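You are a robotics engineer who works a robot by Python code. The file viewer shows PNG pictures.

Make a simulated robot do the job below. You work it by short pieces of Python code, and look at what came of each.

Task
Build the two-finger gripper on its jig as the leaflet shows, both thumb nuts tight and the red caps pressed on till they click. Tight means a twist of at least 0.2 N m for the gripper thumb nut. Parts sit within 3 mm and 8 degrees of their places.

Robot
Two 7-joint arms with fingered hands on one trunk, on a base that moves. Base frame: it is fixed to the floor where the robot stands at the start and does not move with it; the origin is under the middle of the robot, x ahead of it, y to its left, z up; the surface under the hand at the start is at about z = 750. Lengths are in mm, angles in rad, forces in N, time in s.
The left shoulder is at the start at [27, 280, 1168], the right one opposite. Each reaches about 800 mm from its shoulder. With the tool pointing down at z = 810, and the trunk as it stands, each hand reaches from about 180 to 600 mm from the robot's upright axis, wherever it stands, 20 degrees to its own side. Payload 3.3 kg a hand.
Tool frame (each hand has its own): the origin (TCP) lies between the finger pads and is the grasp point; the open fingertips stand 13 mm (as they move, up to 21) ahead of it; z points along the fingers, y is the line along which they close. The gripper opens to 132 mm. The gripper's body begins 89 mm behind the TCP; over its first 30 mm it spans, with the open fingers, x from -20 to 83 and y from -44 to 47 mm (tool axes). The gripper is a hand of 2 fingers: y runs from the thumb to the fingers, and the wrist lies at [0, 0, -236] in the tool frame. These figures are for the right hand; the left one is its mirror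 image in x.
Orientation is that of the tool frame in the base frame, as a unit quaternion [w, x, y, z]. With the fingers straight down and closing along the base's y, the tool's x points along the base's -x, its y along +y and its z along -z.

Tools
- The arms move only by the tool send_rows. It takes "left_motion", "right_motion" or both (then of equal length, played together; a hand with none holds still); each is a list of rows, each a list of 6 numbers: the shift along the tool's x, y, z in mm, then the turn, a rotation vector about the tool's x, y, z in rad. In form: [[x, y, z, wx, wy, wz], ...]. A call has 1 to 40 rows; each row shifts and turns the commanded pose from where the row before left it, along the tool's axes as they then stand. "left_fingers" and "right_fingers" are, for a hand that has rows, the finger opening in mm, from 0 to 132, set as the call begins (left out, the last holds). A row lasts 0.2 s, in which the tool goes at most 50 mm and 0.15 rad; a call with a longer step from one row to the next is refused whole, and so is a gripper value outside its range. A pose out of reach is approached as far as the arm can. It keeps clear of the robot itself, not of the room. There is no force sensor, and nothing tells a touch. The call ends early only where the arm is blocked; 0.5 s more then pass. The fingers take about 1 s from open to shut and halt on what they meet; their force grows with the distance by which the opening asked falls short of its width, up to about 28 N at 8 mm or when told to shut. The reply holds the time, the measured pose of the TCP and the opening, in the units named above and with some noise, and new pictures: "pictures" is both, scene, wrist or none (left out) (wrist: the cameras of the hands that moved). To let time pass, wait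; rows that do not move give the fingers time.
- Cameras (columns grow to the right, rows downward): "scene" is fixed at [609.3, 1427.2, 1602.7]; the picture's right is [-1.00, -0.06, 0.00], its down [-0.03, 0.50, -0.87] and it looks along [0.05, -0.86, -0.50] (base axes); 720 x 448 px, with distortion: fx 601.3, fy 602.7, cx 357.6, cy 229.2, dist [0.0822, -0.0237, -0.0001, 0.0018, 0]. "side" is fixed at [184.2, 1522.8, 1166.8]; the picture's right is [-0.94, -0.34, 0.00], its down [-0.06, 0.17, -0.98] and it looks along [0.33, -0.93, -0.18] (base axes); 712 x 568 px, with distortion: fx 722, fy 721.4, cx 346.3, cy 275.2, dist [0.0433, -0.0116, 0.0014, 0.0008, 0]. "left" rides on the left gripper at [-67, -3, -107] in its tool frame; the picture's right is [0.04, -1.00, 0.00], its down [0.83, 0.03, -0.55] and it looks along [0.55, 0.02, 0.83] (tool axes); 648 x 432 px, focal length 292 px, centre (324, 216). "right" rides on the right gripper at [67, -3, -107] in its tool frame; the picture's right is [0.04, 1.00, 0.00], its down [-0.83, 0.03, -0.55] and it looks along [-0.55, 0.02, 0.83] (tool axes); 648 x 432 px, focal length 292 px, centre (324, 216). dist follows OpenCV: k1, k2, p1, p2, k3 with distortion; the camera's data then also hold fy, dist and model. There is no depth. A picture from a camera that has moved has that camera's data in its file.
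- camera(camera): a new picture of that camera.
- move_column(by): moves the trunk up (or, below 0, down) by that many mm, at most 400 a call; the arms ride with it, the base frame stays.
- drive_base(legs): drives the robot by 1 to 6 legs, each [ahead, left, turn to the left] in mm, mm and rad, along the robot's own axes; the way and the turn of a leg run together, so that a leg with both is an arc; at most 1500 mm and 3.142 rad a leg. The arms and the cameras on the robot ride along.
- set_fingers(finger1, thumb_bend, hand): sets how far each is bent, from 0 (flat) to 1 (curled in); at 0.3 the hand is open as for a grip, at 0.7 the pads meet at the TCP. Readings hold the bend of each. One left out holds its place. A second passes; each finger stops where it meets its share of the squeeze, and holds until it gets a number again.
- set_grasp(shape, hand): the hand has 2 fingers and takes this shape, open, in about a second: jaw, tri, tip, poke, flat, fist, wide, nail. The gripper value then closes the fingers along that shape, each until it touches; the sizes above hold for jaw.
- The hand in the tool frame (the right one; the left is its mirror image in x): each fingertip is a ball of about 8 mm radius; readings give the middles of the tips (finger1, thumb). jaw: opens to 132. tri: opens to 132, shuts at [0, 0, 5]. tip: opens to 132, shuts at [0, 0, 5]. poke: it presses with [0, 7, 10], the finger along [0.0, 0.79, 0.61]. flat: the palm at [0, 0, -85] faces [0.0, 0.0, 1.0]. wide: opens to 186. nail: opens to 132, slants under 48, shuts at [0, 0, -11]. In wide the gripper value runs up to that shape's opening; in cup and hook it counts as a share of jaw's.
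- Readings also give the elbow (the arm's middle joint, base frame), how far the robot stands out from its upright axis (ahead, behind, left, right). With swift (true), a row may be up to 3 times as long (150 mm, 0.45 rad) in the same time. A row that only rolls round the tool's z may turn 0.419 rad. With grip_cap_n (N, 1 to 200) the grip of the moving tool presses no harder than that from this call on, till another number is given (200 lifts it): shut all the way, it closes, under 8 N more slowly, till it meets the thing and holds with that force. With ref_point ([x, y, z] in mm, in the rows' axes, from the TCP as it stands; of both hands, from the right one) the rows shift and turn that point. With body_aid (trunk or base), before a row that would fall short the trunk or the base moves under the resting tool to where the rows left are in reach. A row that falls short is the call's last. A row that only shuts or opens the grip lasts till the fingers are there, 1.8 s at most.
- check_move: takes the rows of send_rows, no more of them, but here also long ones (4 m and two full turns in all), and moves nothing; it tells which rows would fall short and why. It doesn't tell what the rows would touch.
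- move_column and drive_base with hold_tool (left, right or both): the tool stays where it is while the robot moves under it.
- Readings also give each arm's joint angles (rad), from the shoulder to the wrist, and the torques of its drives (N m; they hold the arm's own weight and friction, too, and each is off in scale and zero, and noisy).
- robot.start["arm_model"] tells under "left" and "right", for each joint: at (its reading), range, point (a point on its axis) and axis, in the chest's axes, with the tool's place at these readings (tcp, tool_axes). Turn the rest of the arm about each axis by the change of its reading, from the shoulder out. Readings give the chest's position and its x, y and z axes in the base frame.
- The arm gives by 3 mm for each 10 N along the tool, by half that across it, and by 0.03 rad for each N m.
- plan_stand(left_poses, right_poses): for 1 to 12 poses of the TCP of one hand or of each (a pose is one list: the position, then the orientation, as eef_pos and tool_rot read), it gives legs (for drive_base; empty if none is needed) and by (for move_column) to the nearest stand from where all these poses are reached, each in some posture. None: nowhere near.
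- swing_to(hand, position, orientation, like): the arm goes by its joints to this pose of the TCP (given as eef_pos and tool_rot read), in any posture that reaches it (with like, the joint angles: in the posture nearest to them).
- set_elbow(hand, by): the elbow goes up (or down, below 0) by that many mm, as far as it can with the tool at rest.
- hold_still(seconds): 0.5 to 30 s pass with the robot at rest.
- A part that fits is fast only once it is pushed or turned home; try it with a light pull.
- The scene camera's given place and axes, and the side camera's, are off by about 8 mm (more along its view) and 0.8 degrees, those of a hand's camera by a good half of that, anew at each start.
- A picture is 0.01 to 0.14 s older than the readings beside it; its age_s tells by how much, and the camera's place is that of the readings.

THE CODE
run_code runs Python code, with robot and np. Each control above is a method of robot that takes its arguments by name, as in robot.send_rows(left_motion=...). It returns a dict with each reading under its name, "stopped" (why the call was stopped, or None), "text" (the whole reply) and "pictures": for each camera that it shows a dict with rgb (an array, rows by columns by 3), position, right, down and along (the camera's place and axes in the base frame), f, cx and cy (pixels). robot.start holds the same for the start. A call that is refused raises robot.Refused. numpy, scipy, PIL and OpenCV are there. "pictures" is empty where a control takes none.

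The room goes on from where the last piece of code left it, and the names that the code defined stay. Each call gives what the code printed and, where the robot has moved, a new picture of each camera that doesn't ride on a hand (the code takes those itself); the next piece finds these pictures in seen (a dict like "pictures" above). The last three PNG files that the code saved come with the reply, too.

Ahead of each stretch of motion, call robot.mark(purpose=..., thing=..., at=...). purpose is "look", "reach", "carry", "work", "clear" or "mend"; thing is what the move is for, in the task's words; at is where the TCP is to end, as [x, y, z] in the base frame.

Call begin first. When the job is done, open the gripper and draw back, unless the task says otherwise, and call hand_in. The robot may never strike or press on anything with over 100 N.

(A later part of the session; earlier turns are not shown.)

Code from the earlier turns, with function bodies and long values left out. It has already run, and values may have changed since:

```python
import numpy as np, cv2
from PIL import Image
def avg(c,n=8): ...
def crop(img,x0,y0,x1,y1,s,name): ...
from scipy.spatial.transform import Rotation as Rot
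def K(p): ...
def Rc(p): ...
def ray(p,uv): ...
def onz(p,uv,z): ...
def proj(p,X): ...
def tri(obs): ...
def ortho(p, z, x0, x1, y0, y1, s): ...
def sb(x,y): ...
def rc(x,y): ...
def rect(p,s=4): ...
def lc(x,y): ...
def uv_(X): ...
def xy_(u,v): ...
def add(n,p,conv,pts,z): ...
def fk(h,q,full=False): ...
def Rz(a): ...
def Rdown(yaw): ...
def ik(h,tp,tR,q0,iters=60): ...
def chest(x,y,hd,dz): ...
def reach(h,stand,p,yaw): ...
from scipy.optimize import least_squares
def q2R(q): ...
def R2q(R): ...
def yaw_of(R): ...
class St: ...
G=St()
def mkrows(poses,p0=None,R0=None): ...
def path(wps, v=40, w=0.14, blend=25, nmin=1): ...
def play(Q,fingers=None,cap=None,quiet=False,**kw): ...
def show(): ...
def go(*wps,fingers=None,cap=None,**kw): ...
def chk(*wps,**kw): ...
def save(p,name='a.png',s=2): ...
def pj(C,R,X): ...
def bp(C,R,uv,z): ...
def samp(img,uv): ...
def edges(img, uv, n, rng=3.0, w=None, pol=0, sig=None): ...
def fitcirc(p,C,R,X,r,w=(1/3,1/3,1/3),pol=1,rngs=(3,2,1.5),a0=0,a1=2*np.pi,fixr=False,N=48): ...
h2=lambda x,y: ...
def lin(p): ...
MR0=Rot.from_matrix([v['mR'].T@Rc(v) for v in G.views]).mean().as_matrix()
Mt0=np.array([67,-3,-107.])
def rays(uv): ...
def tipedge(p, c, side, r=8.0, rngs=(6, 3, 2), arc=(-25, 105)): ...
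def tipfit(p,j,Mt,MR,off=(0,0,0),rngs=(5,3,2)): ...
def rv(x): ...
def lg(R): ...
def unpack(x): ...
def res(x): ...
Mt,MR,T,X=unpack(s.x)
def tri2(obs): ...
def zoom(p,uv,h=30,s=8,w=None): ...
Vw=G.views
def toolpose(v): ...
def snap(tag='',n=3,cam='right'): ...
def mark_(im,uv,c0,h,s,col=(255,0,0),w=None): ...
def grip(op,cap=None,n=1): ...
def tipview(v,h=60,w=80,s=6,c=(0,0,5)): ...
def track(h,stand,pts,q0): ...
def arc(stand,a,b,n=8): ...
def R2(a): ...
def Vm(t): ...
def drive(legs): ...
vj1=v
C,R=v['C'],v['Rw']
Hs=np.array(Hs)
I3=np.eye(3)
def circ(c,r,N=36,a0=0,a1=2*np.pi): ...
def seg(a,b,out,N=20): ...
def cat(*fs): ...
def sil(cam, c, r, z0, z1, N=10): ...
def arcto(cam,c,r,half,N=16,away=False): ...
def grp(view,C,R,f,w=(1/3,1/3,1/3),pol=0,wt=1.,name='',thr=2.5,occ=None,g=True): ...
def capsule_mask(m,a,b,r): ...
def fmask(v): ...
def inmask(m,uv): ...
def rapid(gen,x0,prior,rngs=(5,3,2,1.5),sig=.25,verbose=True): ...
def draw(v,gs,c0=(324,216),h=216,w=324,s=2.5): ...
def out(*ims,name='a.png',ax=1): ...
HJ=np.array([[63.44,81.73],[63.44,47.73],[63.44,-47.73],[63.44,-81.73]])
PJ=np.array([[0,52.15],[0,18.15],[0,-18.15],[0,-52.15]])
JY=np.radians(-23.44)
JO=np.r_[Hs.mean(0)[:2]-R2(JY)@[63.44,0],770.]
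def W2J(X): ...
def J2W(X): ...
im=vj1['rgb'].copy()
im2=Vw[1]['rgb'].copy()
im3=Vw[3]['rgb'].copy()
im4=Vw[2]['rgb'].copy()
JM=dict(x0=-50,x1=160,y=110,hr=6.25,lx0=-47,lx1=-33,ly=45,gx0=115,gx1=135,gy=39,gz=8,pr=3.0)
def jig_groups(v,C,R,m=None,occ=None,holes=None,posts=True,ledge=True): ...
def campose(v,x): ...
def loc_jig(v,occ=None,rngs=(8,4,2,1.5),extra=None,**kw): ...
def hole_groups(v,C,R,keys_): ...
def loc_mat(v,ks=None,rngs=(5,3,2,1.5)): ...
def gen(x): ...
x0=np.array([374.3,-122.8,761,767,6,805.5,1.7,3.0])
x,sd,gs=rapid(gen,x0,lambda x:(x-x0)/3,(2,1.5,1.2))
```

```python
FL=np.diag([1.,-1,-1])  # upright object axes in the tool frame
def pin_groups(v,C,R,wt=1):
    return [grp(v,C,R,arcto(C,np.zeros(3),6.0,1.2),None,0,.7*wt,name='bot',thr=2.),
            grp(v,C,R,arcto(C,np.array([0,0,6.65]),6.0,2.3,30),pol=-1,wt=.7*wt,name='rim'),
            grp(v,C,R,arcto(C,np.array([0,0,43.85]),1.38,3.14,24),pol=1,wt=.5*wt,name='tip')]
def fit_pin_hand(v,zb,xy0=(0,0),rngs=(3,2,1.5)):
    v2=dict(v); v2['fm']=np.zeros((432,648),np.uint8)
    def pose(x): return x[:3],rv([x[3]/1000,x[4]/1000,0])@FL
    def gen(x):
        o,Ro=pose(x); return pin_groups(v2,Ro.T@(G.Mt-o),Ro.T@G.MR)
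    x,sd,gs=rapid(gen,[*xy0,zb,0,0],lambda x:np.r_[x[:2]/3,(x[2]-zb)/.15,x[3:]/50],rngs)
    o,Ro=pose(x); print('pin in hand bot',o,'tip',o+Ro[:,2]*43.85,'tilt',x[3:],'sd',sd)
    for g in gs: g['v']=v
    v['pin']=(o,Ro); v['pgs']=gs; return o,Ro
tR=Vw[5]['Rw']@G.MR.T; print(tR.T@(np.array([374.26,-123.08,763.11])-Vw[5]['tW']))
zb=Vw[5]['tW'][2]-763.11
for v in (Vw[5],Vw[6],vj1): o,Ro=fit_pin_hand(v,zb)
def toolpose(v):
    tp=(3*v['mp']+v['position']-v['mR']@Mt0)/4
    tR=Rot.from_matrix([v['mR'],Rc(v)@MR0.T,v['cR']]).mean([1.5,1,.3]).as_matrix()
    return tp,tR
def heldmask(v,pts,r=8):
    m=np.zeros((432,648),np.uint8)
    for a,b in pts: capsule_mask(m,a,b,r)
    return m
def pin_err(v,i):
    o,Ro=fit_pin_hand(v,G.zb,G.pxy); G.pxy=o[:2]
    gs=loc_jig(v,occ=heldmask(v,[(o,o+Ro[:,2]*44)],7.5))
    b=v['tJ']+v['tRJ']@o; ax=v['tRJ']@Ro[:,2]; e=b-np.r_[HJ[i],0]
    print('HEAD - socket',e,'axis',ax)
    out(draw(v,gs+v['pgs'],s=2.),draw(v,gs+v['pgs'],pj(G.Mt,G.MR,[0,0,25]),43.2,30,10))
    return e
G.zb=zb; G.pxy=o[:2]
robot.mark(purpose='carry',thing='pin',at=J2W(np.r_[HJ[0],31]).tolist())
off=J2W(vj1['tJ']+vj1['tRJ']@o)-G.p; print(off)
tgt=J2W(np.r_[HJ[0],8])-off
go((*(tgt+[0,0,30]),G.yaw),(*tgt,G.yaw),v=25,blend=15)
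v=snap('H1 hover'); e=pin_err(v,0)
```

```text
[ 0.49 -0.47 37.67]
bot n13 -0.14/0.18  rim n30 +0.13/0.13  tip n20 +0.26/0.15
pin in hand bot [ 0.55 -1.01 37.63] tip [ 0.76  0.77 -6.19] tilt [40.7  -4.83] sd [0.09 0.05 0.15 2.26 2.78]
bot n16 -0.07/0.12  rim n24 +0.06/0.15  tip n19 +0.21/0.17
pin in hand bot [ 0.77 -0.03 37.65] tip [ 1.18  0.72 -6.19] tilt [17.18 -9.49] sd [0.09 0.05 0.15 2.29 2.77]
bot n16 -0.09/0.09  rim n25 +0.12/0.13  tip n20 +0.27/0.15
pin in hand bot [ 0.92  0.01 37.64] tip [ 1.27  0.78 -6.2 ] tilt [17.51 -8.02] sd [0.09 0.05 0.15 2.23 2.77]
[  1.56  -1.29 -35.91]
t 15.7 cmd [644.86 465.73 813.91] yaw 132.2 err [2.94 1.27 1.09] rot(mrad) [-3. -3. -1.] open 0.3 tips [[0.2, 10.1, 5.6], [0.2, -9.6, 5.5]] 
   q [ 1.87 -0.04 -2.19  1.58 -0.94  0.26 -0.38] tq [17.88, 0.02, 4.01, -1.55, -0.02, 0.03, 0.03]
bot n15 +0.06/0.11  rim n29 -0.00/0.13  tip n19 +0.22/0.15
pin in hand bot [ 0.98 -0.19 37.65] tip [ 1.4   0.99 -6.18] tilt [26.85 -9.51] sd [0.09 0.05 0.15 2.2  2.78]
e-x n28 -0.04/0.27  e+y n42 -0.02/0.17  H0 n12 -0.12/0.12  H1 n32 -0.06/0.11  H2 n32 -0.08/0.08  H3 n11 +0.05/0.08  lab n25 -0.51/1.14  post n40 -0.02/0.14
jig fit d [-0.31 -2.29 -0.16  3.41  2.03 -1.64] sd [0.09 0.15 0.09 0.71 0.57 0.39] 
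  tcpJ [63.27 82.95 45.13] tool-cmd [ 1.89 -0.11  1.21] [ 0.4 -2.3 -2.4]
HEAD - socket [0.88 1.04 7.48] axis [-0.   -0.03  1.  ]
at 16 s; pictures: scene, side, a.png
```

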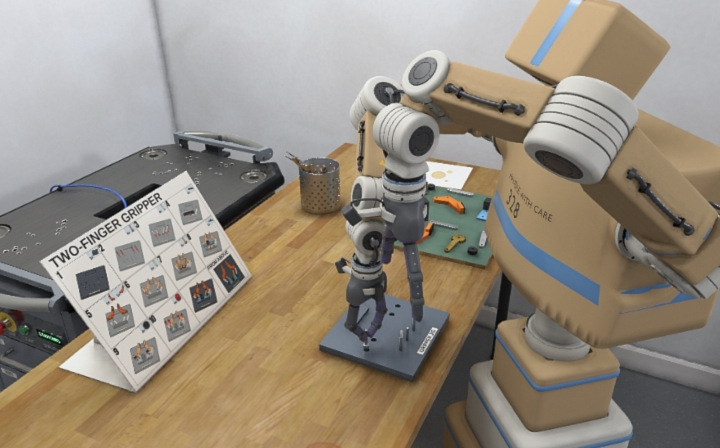

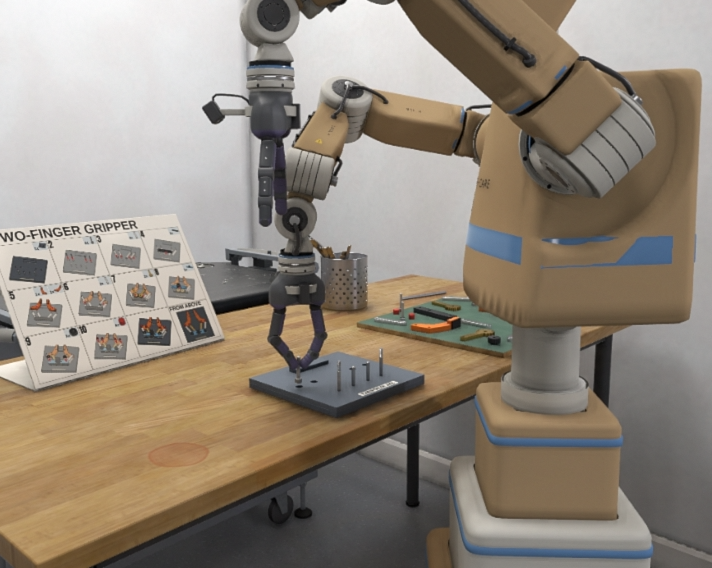

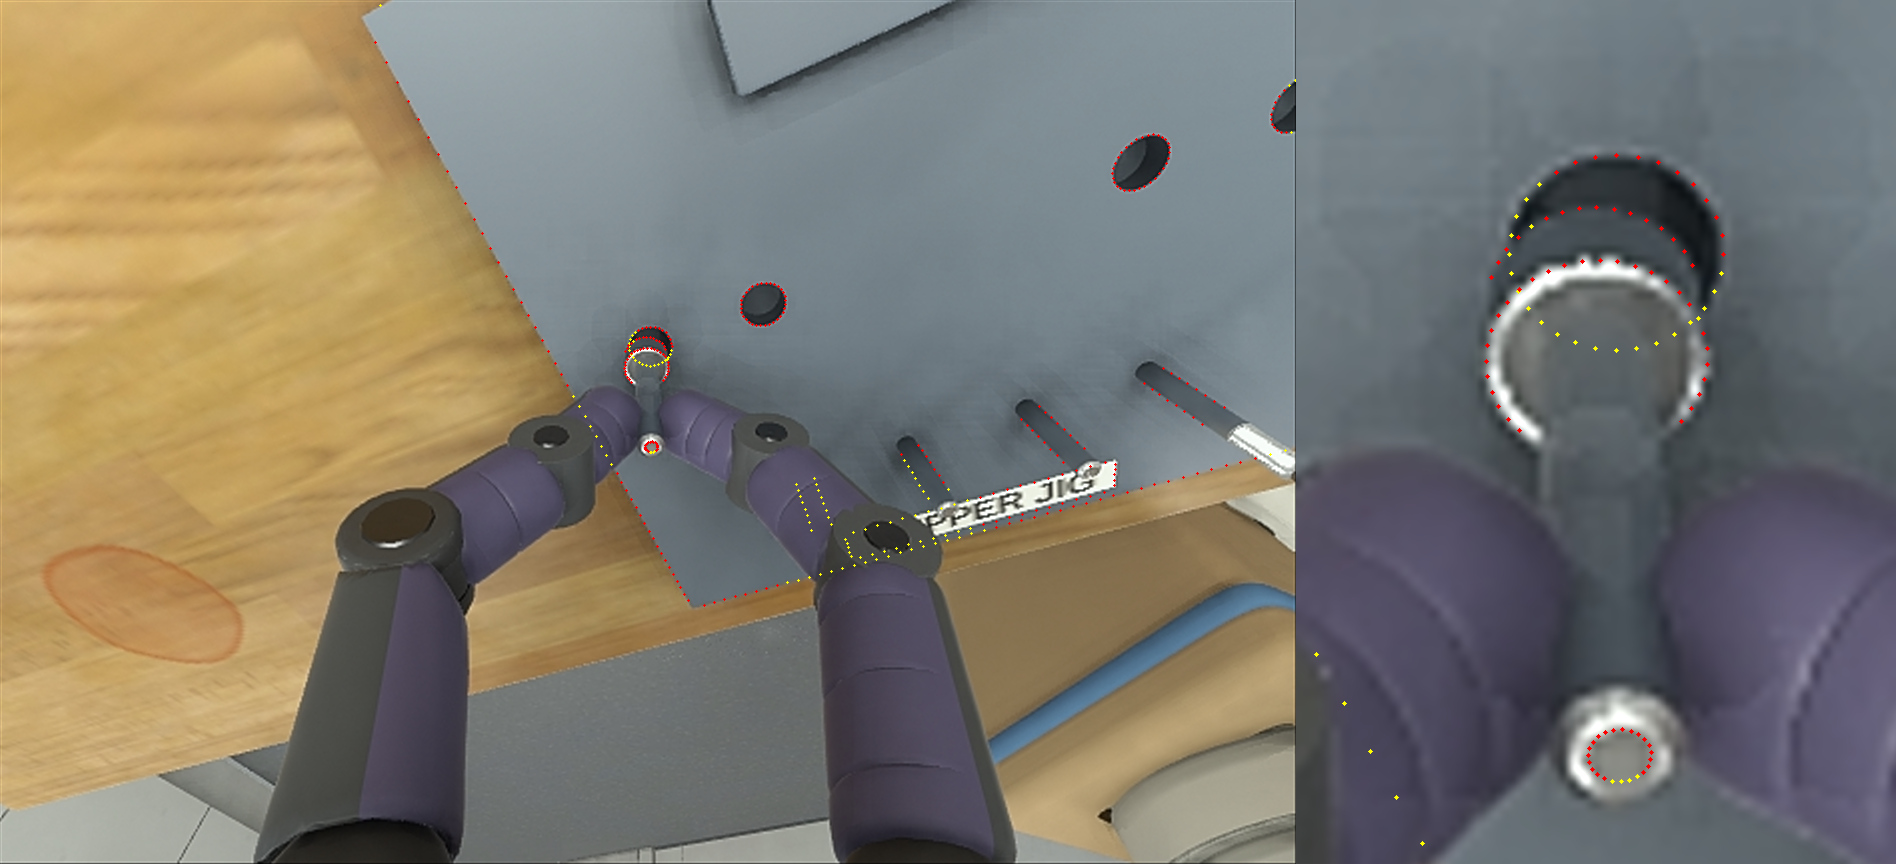

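```python
def nudge(dJ,dyaw=0,n=2,fingers=None,cap=None):
    t=np.r_[G.p+Rz(JY)@np.array(dJ,float),G.yaw+dyaw]; s=np.r_[G.p,G.yaw]
    return play([s+(t-s)*(k+1)/n for k in range(n)],fingers,cap)
nudge([-e[0],-e[1],-(e[2]-2.0)])
v=snap('H1 low'); e=pin_err(v,0)
```

```text
t 16.5 cmd [643.64 465.13 808.43] yaw 132.2 err [ 2.16 -0.13  2.47] rot(mrad) [-3. -3. -1.] open 0.2 tips [[0.2, 10.1, 5.6], [0.2, -9.6, 5.5]] 
   q [ 1.86 -0.04 -2.19  1.58 -0.94  0.24 -0.38] tq [17.48, 0.31, 3.8, -0.97, 0.08, -0.14, -0.07]
bot n12 +0.09/0.16  rim n30 +0.02/0.16  tip n17 -0.04/0.12
pin in hand bot [ 0.96 -0.3  37.66] tip [ 1.38  1.27 -6.16] tilt [35.94 -9.63] sd [0.09 0.05 0.15 2.4  2.8 ]
e-x n29 -0.03/0.31  e+y n42 -0.01/0.18  H1 n32 -0.01/0.11  H2 n32 -0.05/0.10  H3 n5 -0.00/0.12  lab n23 -0.36/1.23  post n38 -0.09/0.17
jig fit d [-0.71 -1.25 -0.44  5.22  1.46 -2.45] sd [0.09 0.15 0.08 0.71 0.55 0.42] 
  tcpJ [61.77 81.55 40.49] tool-cmd [ 1.18 -0.2   2.05] [ 1.8 -3.4 -2.7]
HEAD - socket [-0.58 -0.19  2.83] axis [-0.01 -0.04  1.  ]
at 16 s; pictures: scene, side, a.png
```

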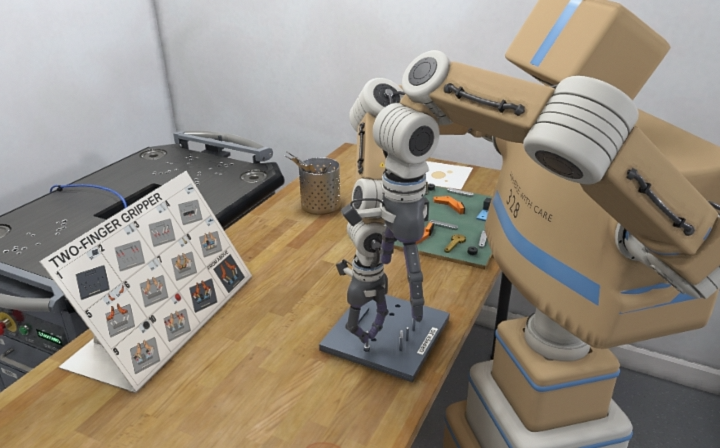

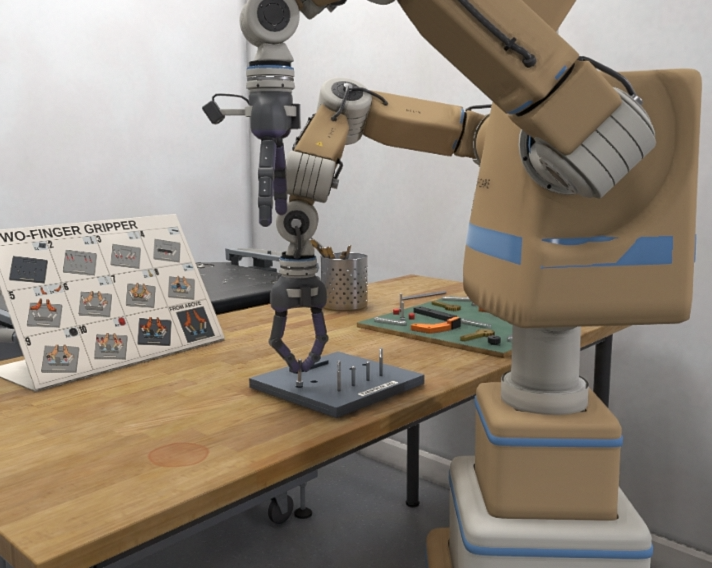

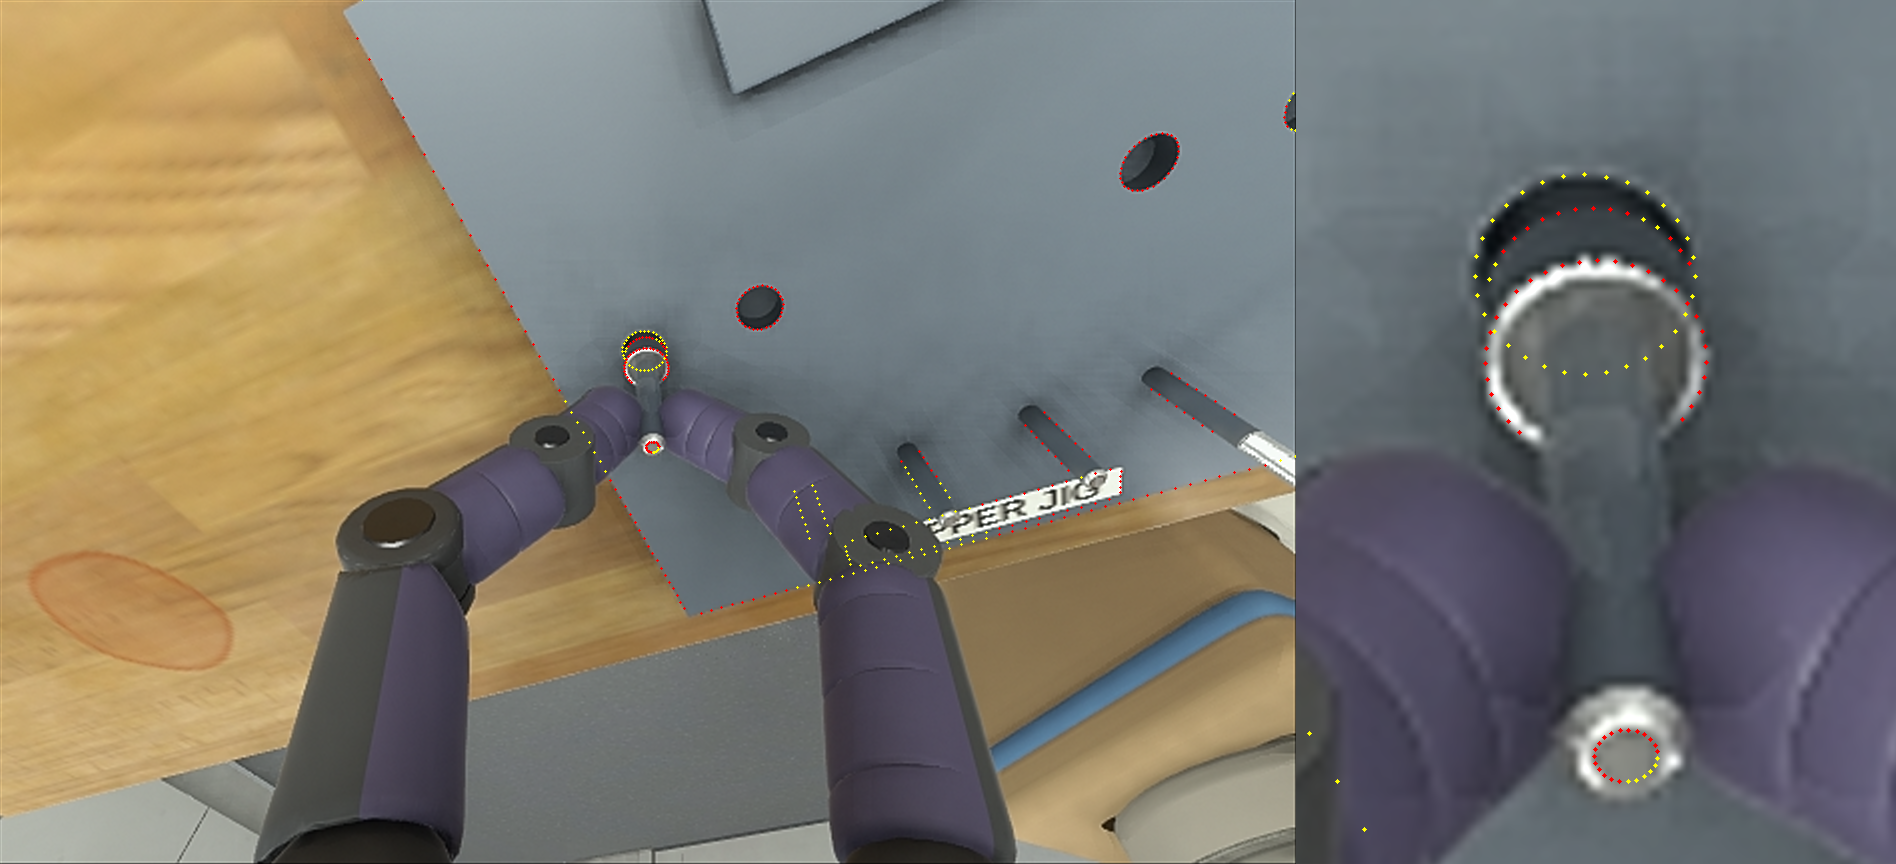

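```python
nudge([0.5,0.15,-1.2],n=1) if False else None
s0=np.r_[G.p,G.yaw]; d1=np.r_[Rz(JY)@[0.5,0.15,-1.3],0]
play([s0+d1,s0+d1+[0,0,-1.3,0],s0+d1+[0,0,-3,0]])
v=snap('H1 enter'); e=pin_err(v,0)
```

```text
t 17.4 cmd [644.15 465.07 804.13] yaw 132.2 err [1.75 0.83 0.77] rot(mrad) [-3. -1. -1.] open 0.2 tips [[0.2, 10.1, 5.6], [0.2, -9.6, 5.5]] 
   q [ 1.85 -0.04 -2.2   1.57 -0.94  0.24 -0.38] tq [18.18, -0.24, 3.54, -1.19, 0.05, -0.15, 0.03]
bot n16 -1.07/0.44  rim n29 +0.12/0.22  tip n12 -0.03/0.36
pin in hand bot [ 1.21 -0.54 37.64] tip [ 1.06 -0.29 -6.21] tilt [5.65 3.56] sd [0.1  0.06 0.15 2.85 4.02]
e-x n30 -0.02/0.24  e+y n42 +0.04/0.19  H1 n32 -0.05/0.11  H2 n32 -0.04/0.12  lab n24 -0.47/1.11  post n36 -0.03/0.13
jig fit d [-0.7  -2.27  0.16  3.84  0.94 -1.71] sd [0.08 0.15 0.08 0.75 0.53 0.43] 
  tcpJ [61.69 81.31 35.42] tool-cmd [ 0.49 -0.32  1.29] [ 1.2 -2.3 -2.4]
HEAD - socket [-0.36 -0.36 -2.22] axis [-0.01 -0.01  1.  ]
at 17 s; pictures: scene, side, a.png
```

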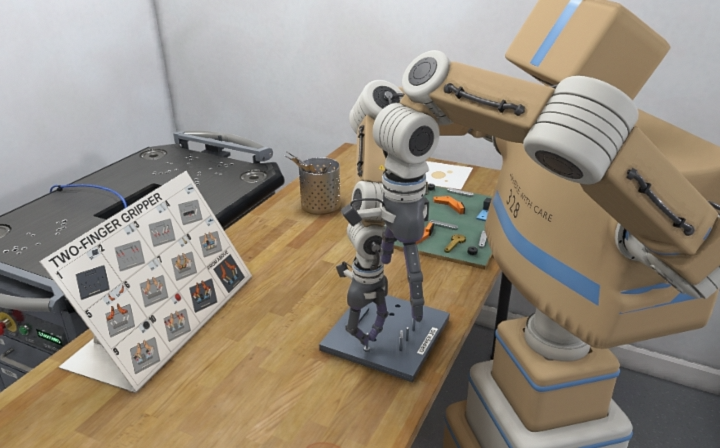

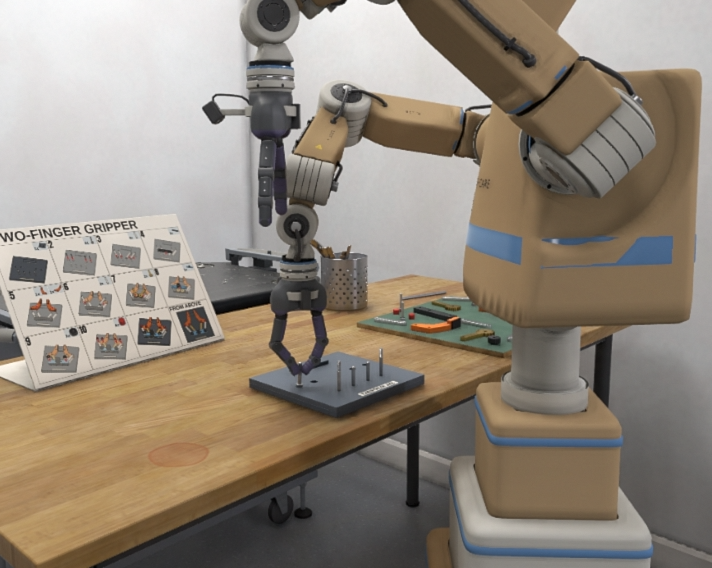

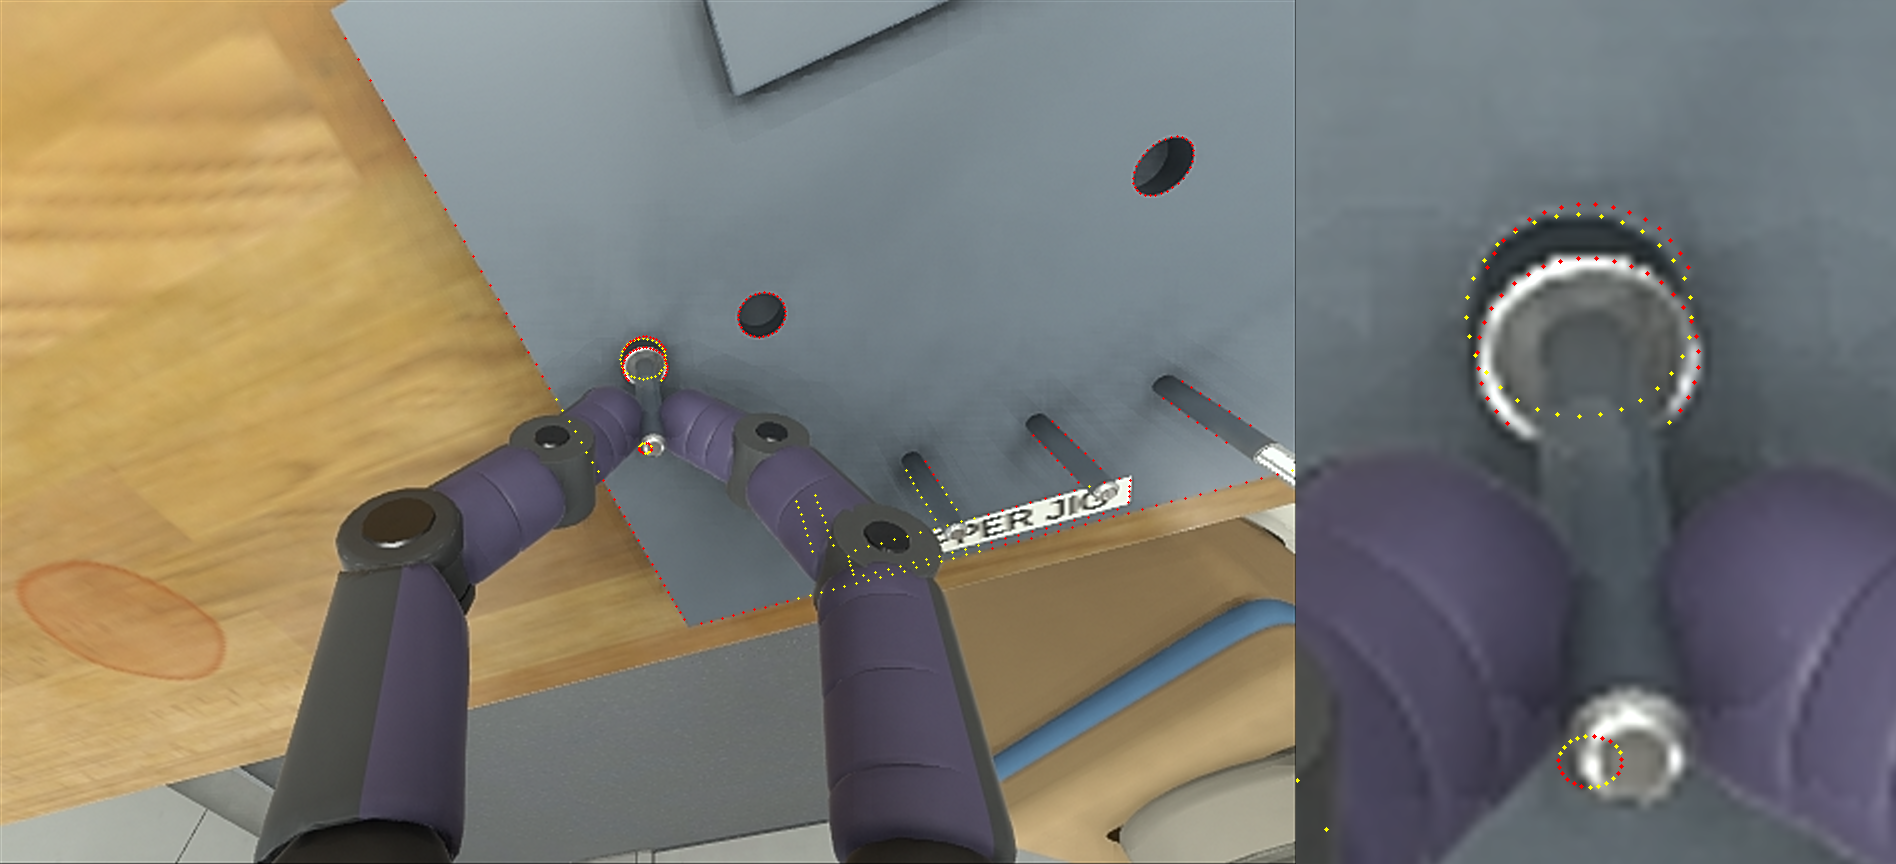

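```python
nudge([0.7,1.2,-4.6],n=2)
v=snap('H1 home')
robot.mark(purpose='clear',thing='pin',at=(G.p+[0,0,50]).tolist())
grip(16); vr=snap('H1 released')
gs=loc_jig(v,holes=[1,2,3]); gs2=loc_jig(vr,holes=[1,2,3])
out(tipview(v,50,50,8,(0,0,18)),tipview(vr,50,50,8,(0,0,18)))
```

```text
t 18.1 cmd [645.27 465.9  799.53] yaw 132.2 err [ 1.33 -0.8   0.97] rot(mrad) [-3. -1. -1.] open 0.2 tips [[0.2, 10.1, 5.6], [-0.5, -8.7, 4.6]] 
   q [ 1.84 -0.05 -2.21  1.56 -0.93  0.23 -0.39] tq [17.88, 0.0, 3.64, -1.49, 0.12, -0.15, -0.02]
t 19.1 cmd [645.27 465.9  799.53] yaw 132.2 err [ 1.53 -0.8   1.17] rot(mrad) [-3. -3. -1.] open 17.2 tips [[0.2, 16.6, 5.0], [-0.3, -16.5, 4.2]] 
   q [ 1.84 -0.05 -2.21  1.56 -0.93  0.23 -0.39] tq [17.92, -0.16, 3.99, -1.04, 0.02, -0.06, 0.09]
e-x n29 -0.04/0.23  e+y n43 +0.02/0.21  H1 n32 -0.03/0.15  H2 n32 -0.04/0.10  lab n23 -0.45/1.12  post n34 -0.08/0.14
jig fit d [-0.15 -0.9   0.04  3.48  1.1  -2.5 ] sd [0.08 0.14 0.08 0.72 0.5  0.43] 
  tcpJ [63.08 82.34 31.05] tool-cmd [ 1.05 -0.75  1.51] [ 0.8 -1.8 -2.5]
e-x n29 -0.03/0.33  e+y n43 +0.02/0.16  H1 n32 -0.07/0.15  H2 n32 -0.06/0.10  lab n20 -0.48/1.20  post n33 -0.08/0.12
jig fit d [-0.16 -0.89  0.02  4.04  1.02 -2.47] sd [0.08 0.14 0.08 0.73 0.52 0.43] 
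  tcpJ [63.29 82.49 31.21] tool-cmd [ 1.31 -0.7   1.68] [ 1.  -3.5 -2.6]
at 19 s; pictures: scene, side, a.png
```

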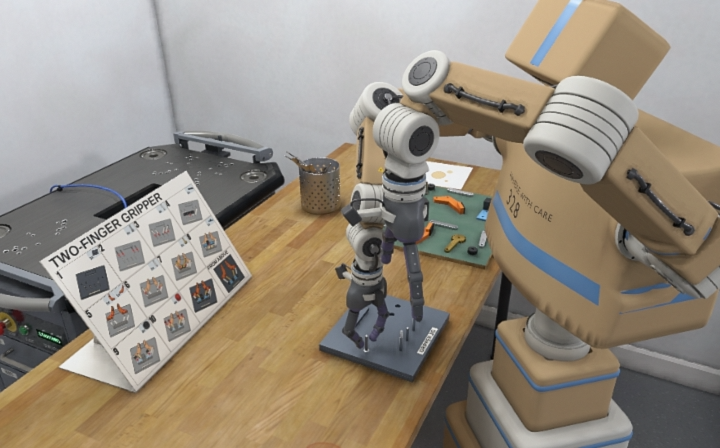

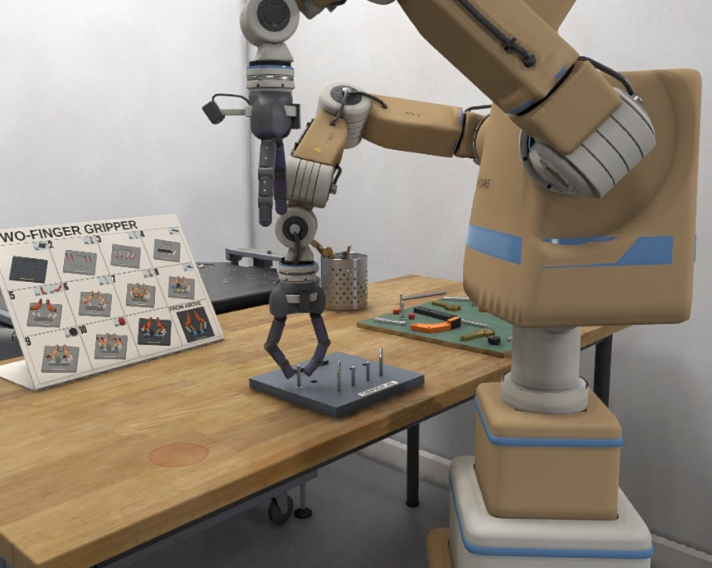

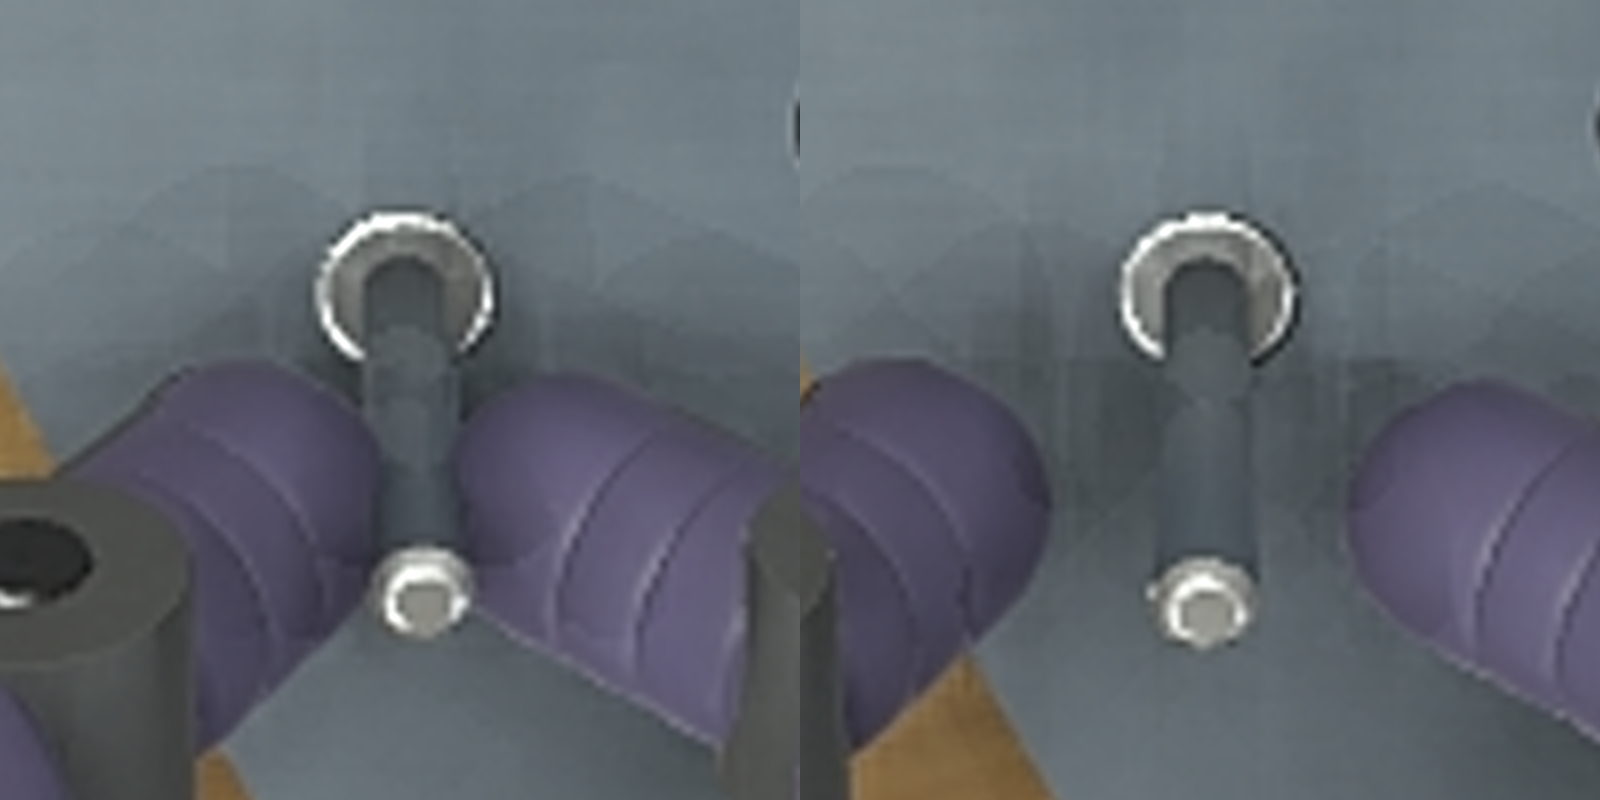

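```python
ZB=763.11
def fit_stand_pin(vs,xy0,rngs=(4,2.5,1.5),zb=ZB,free=.5):
    def gen(x):
        gs=[]
        for v in vs: gs+=pin_groups(v,v['C']-np.r_[x[:2],zb+x[2]],v['Rw'])
        return gs
    x,sd,gs=rapid(gen,[*xy0,0],lambda x:np.r_[(x[:2]-xy0)/5,x[2]/free],rngs); return np.r_[x[:2],zb+x[2]],gs
PIN={}
for n,obs in dict(A=[(Vw[0],rc(698,854)),(Vw[1],h2(531,591)),(Vw[2],h2(174,553))],B=[(Vw[0],rc(503,894)),(Vw[1],h2(385,555))],D=[(Vw[0],rc(208,593)),(Vw[1],h2(268,249))]).items():
    t=tri2(obs); PIN[n]=np.mean([bp(v['C'],v['Rw'],uv,806.5)[:2] for v,uv in obs],0); print(n,t,PIN[n])
print('N1',X['N1'],'N2',X['N2'])
G.pinsJ={}
chk((*(G.p+[0,0,65]),G.yaw),(*PIN['A'],880,0.1),(*PIN['A'],800,0.1))
chk((*(G.p+[0,0,65]),G.yaw),(630,-50,880,0.1),(*PIN['B'],850,-0.2),(*PIN['B'],800,-0.2))
chk((*(G.p+[0,0,65]),G.yaw),(630,-50,880,0.1),(*PIN['D'],850,-0.5),(*PIN['D'],800,-0.5))
```

```text
A (array([615.97, -57.85, 805.53]), [[0.2, 0.3], [-0.1, -1.1], [-0.5, 0.9]]) [614.9  -58.35]
B (array([ 642.91, -149.99,  806.37]), [[-0.1, 0.0], [0.1, -0.0]]) [ 642.77 -149.99]
D (array([ 490.48, -271.62,  801.34]), [[-0.1, 0.0], [0.2, 0.1]]) [ 487.65 -269.87]
N1 [385.75  73.85 776.3 ] N2 [ 473.55 -303.35  776.3 ]
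21 right hand would fall short: row 15, 16, 17, 18 (row 15: joint 3, 5 at its end (1 is at the shoulder); short by 34.0 mm and 0.14 rad; another posture of the arm reaches the last pose; with body_aid the robot looks for a place from which the rows are in reach)
right fingertips at the last pose, as now bent (base frame): [[615.0, -42.0, 797.0], [618.0, -75.0, 797.0]]
23 right hand would fall short: row 15, 16, 17, 18, 19 (row 15: joint 3, 5 at its end (1 is at the shoulder); short by 18.0 mm and 0.07 rad; another posture of the arm reaches the last pose; with body_aid the robot looks for a place from which the rows are in reach)
right fingertips at the last pose, as now bent (base frame): [[648.0, -134.0, 798.0], [641.0, -166.0, 798.0]]
27 right hand would fall short: row 15, 16, 17, 18, 19, 20, 21, 22, 23, 24, 25 (row 15: joint 3, 5 at its end (1 is at the shoulder); short by 17.0 mm and 0.07 rad; another posture of the arm reaches the last pose; with body_aid the robot looks for a place from which the rows are in reach)
right fingertips at the last pose, as now bent (base frame): [[498.0, -255.0, 797.0], [482.0, -284.0, 797.0]]
at 19 s; pictures: scene, side
```

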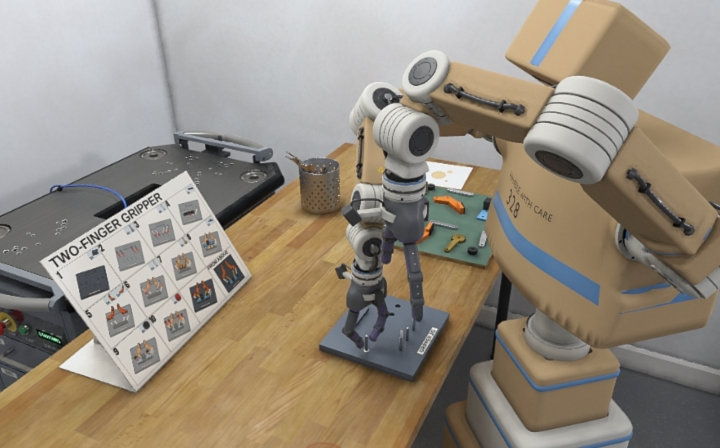

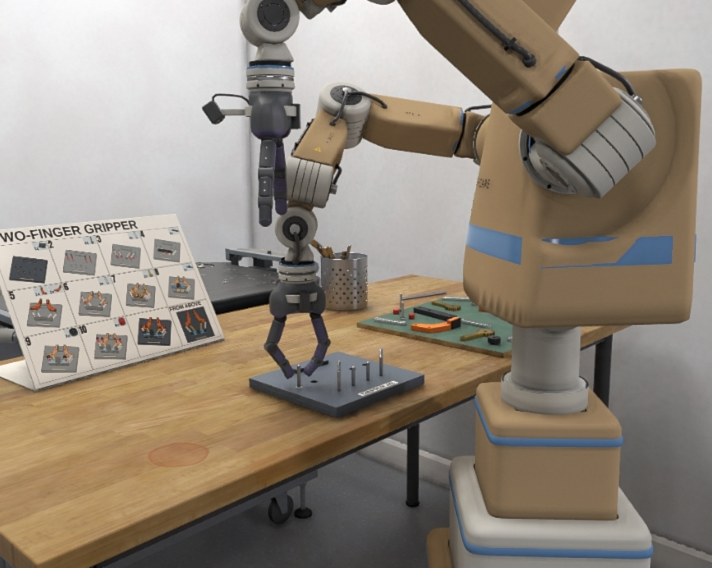

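```python
def chk(*wps,pr=True,**kw):
    Q=path(list(wps),**kw); rows=mkrows([(q[:3],Rdown(q[3])) for q in Q])
    t=robot.check_move(right_motion=rows[:40])['text'].split('\n')[0]
    import re
    m=re.search(r'row (\d+)',t)
    if pr: print(len(rows),t[:200],Q[int(m.group(1))-1] if m else '')
    return 'every row' in t
for z in (835,850):
  for xm in (630,720):
    print(z,xm)
    chk((*G.p[:2],z,G.yaw),(xm,200,z,1.2),(*PIN['A'],z,0.1),(*PIN['A'],800,0.1))
    chk((*G.p[:2],z,G.yaw),(xm,200,z,1.2),(xm-30,-60,z,0.3),(*PIN['D'],z,-0.5),(*PIN['D'],800,-0.5))
```

```text
835 630
19 right hand would fall short: row 15, 16, 17 (row 15: joint 3, 5 at its end (1 is at the shoulder); short by 33.0 mm and 0.14 rad; another posture of the arm reaches the last pose; with body_aid the ro [619.35  17.77 835.     0.42]
24 right hand would fall short: row 14, 15, 16, 17, 18, 19, 20, 21, 22 (row 14: joint 3, 5 at its end (1 is at the shoulder); short by 29.0 mm and 0.105 rad; another posture of the arm reaches the last p [610.01  26.78 835.     0.6 ]
835 720
19 right hand would fall short: row 15, 16, 17 (row 15: joint 5 at its end (1 is at the shoulder); short by 6.0 mm and 0.017 rad; another posture of the arm reaches the last pose; with body_aid the robot [645.77  17.54 835.     0.42]
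25 right hand would fall short: row 17, 18, 19, 20, 21, 22, 23 (row 17: joint 3, 5 at its end (1 is at the shoulder); short by 32.0 mm and 0.087 rad; another posture of the arm reaches the last pose; wit [661.7  -89.35 835.     0.19]
850 630
20 right hand would fall short: row 15, 16, 17, 18 (row 15: joint 3, 5 at its end (1 is at the shoulder); short by 26.0 mm and 0.105 rad; another posture of the arm reaches the last pose; with body_aid t [620.48  37.12 850.     0.51]
25 right hand would fall short: row 14, 15, 16, 17, 18, 19, 20, 21, 22 (row 14: joint 3, 5 at its end (1 is at the shoulder); short by 21.0 mm and 0.07 rad; another posture of the arm reaches the last po [612.35  47.02 850.     0.67]
850 720
20 right hand would fall short: row 16, 17, 18 (row 16: joint 3, 5 at its end (1 is at the shoulder); short by 29.0 mm and 0.122 rad; another posture of the arm reaches the last pose; with body_aid the r [640.51   4.6  850.     0.37]
26 right hand would fall short: row 17, 18, 19, 20, 21, 22, 23 (row 17: joint 3, 5 at its end (1 is at the shoulder); short by 30.0 mm and 0.087 rad; another posture of the arm reaches the last pose; wit [676.98 -73.46 850.     0.25]
at 19 s; pictures: scene, side
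```

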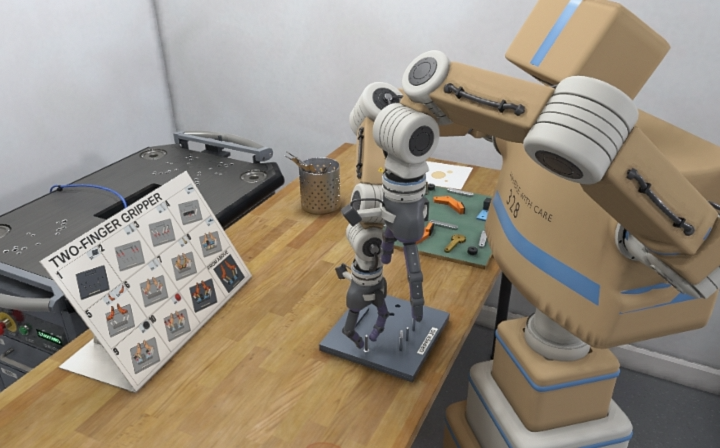

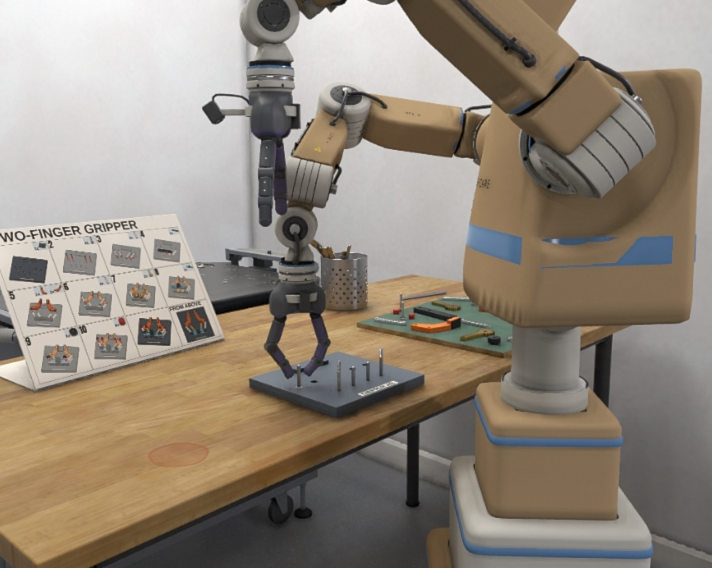

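```python
TH=np.radians(-23.3); U=np.array([np.cos(TH),np.sin(TH)]);V=np.array([-np.sin(TH),np.cos(TH)])
HEAD=0.305; SH=np.array([27,-280.])
def base(): return np.array(G.last['robot x, y, heading'])
def stand_for(xy,az=-12,u=72,rmin=290,hd=HEAD):
    du=np.array(xy[:2])@U-u-(R2(hd)@SH)@U
    a=hd-TH+np.radians(az); r=du/np.cos(a)
    if r<rmin: r=rmin; a=np.arccos(du/r)
    b=np.array(xy[:2])-r*np.array([np.cos(a+TH),np.sin(a+TH)])-R2(hd)@SH
    return np.r_[b,hd],r,np.degrees(a-hd+TH)
def transit(xy,z,yaw,st,fingers=None,lift=None,check=False,v=42):
    # lift, bring the hand to where it will be needed, then drive
    b=base(); d=st[2]-b[2]
    pre=b[:2]+R2(-d)@(np.array(xy[:2])-st[:2])
    lz=max(G.p[2]+5,lift if lift else z)
    wps=[(*G.p[:2],lz,G.yaw),(*pre,z,yaw-d)]
    if not chk(*wps,v=v,pr=check) or check: chk(*wps,v=v); return None
    Q=path(wps,v=v,blend=20)
    if fingers is None: r=play(Q,quiet=True)
    else: r=play(Q,fingers=fingers,quiet=True)
    if r['stopped']: return None
    b=base(); d=st[2]-b[2]
    leg=np.linalg.solve(Vm(d),R2(-b[2])@(st[:2]-b[:2]))
    r=drive([[*leg,d]]); return r
def resync():
    # estimate of the commanded place from the reading
    G.p=np.array(G.last['right_eef_pos'])-[0,0,.7]
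G.p=G.p+[1.0,-0.3,0]
st,r_,az=stand_for(PIN['A']); print(st,r_,az,uv_(st[:2]))
robot.mark(purpose='reach',thing='pin',at=[*PIN['A'],800.5])
YP=JY+np.pi/2
r=transit(PIN['A'],850,YP,st,fingers=22)
v=snap('pinA hover'); 
pa,gs=fit_stand_pin([v],PIN['A']); print(pa); out(draw(v,gs,s=2))
```

```text
[150.14 166.6    0.3 ] 356.54501187902474 -12.000000000000007 [ 72.  212.4]
base [152.4  167.1    0.31] None
t 23.9 cmd [617.6  -56.92 850.  ] yaw 66.7 err [1.9  0.72 2.1 ] rot(mrad) [-3. -7.  6.] open 21.5 tips [[0.1, 18.7, 5.5], [-0.4, -18.8, 4.4]] 
   q [ 1.99  0.82 -2.18  1.87 -1.19  0.14  0.14] tq [15.5, -2.53, 4.37, -0.12, 0.06, -0.1, -0.06]
bot n16 +0.01/0.18  rim n14 -0.11/0.70  tip n9 -0.83/0.50
[617.5  -57.76 763.26]
at 24 s; pictures: scene, side, a.png
```

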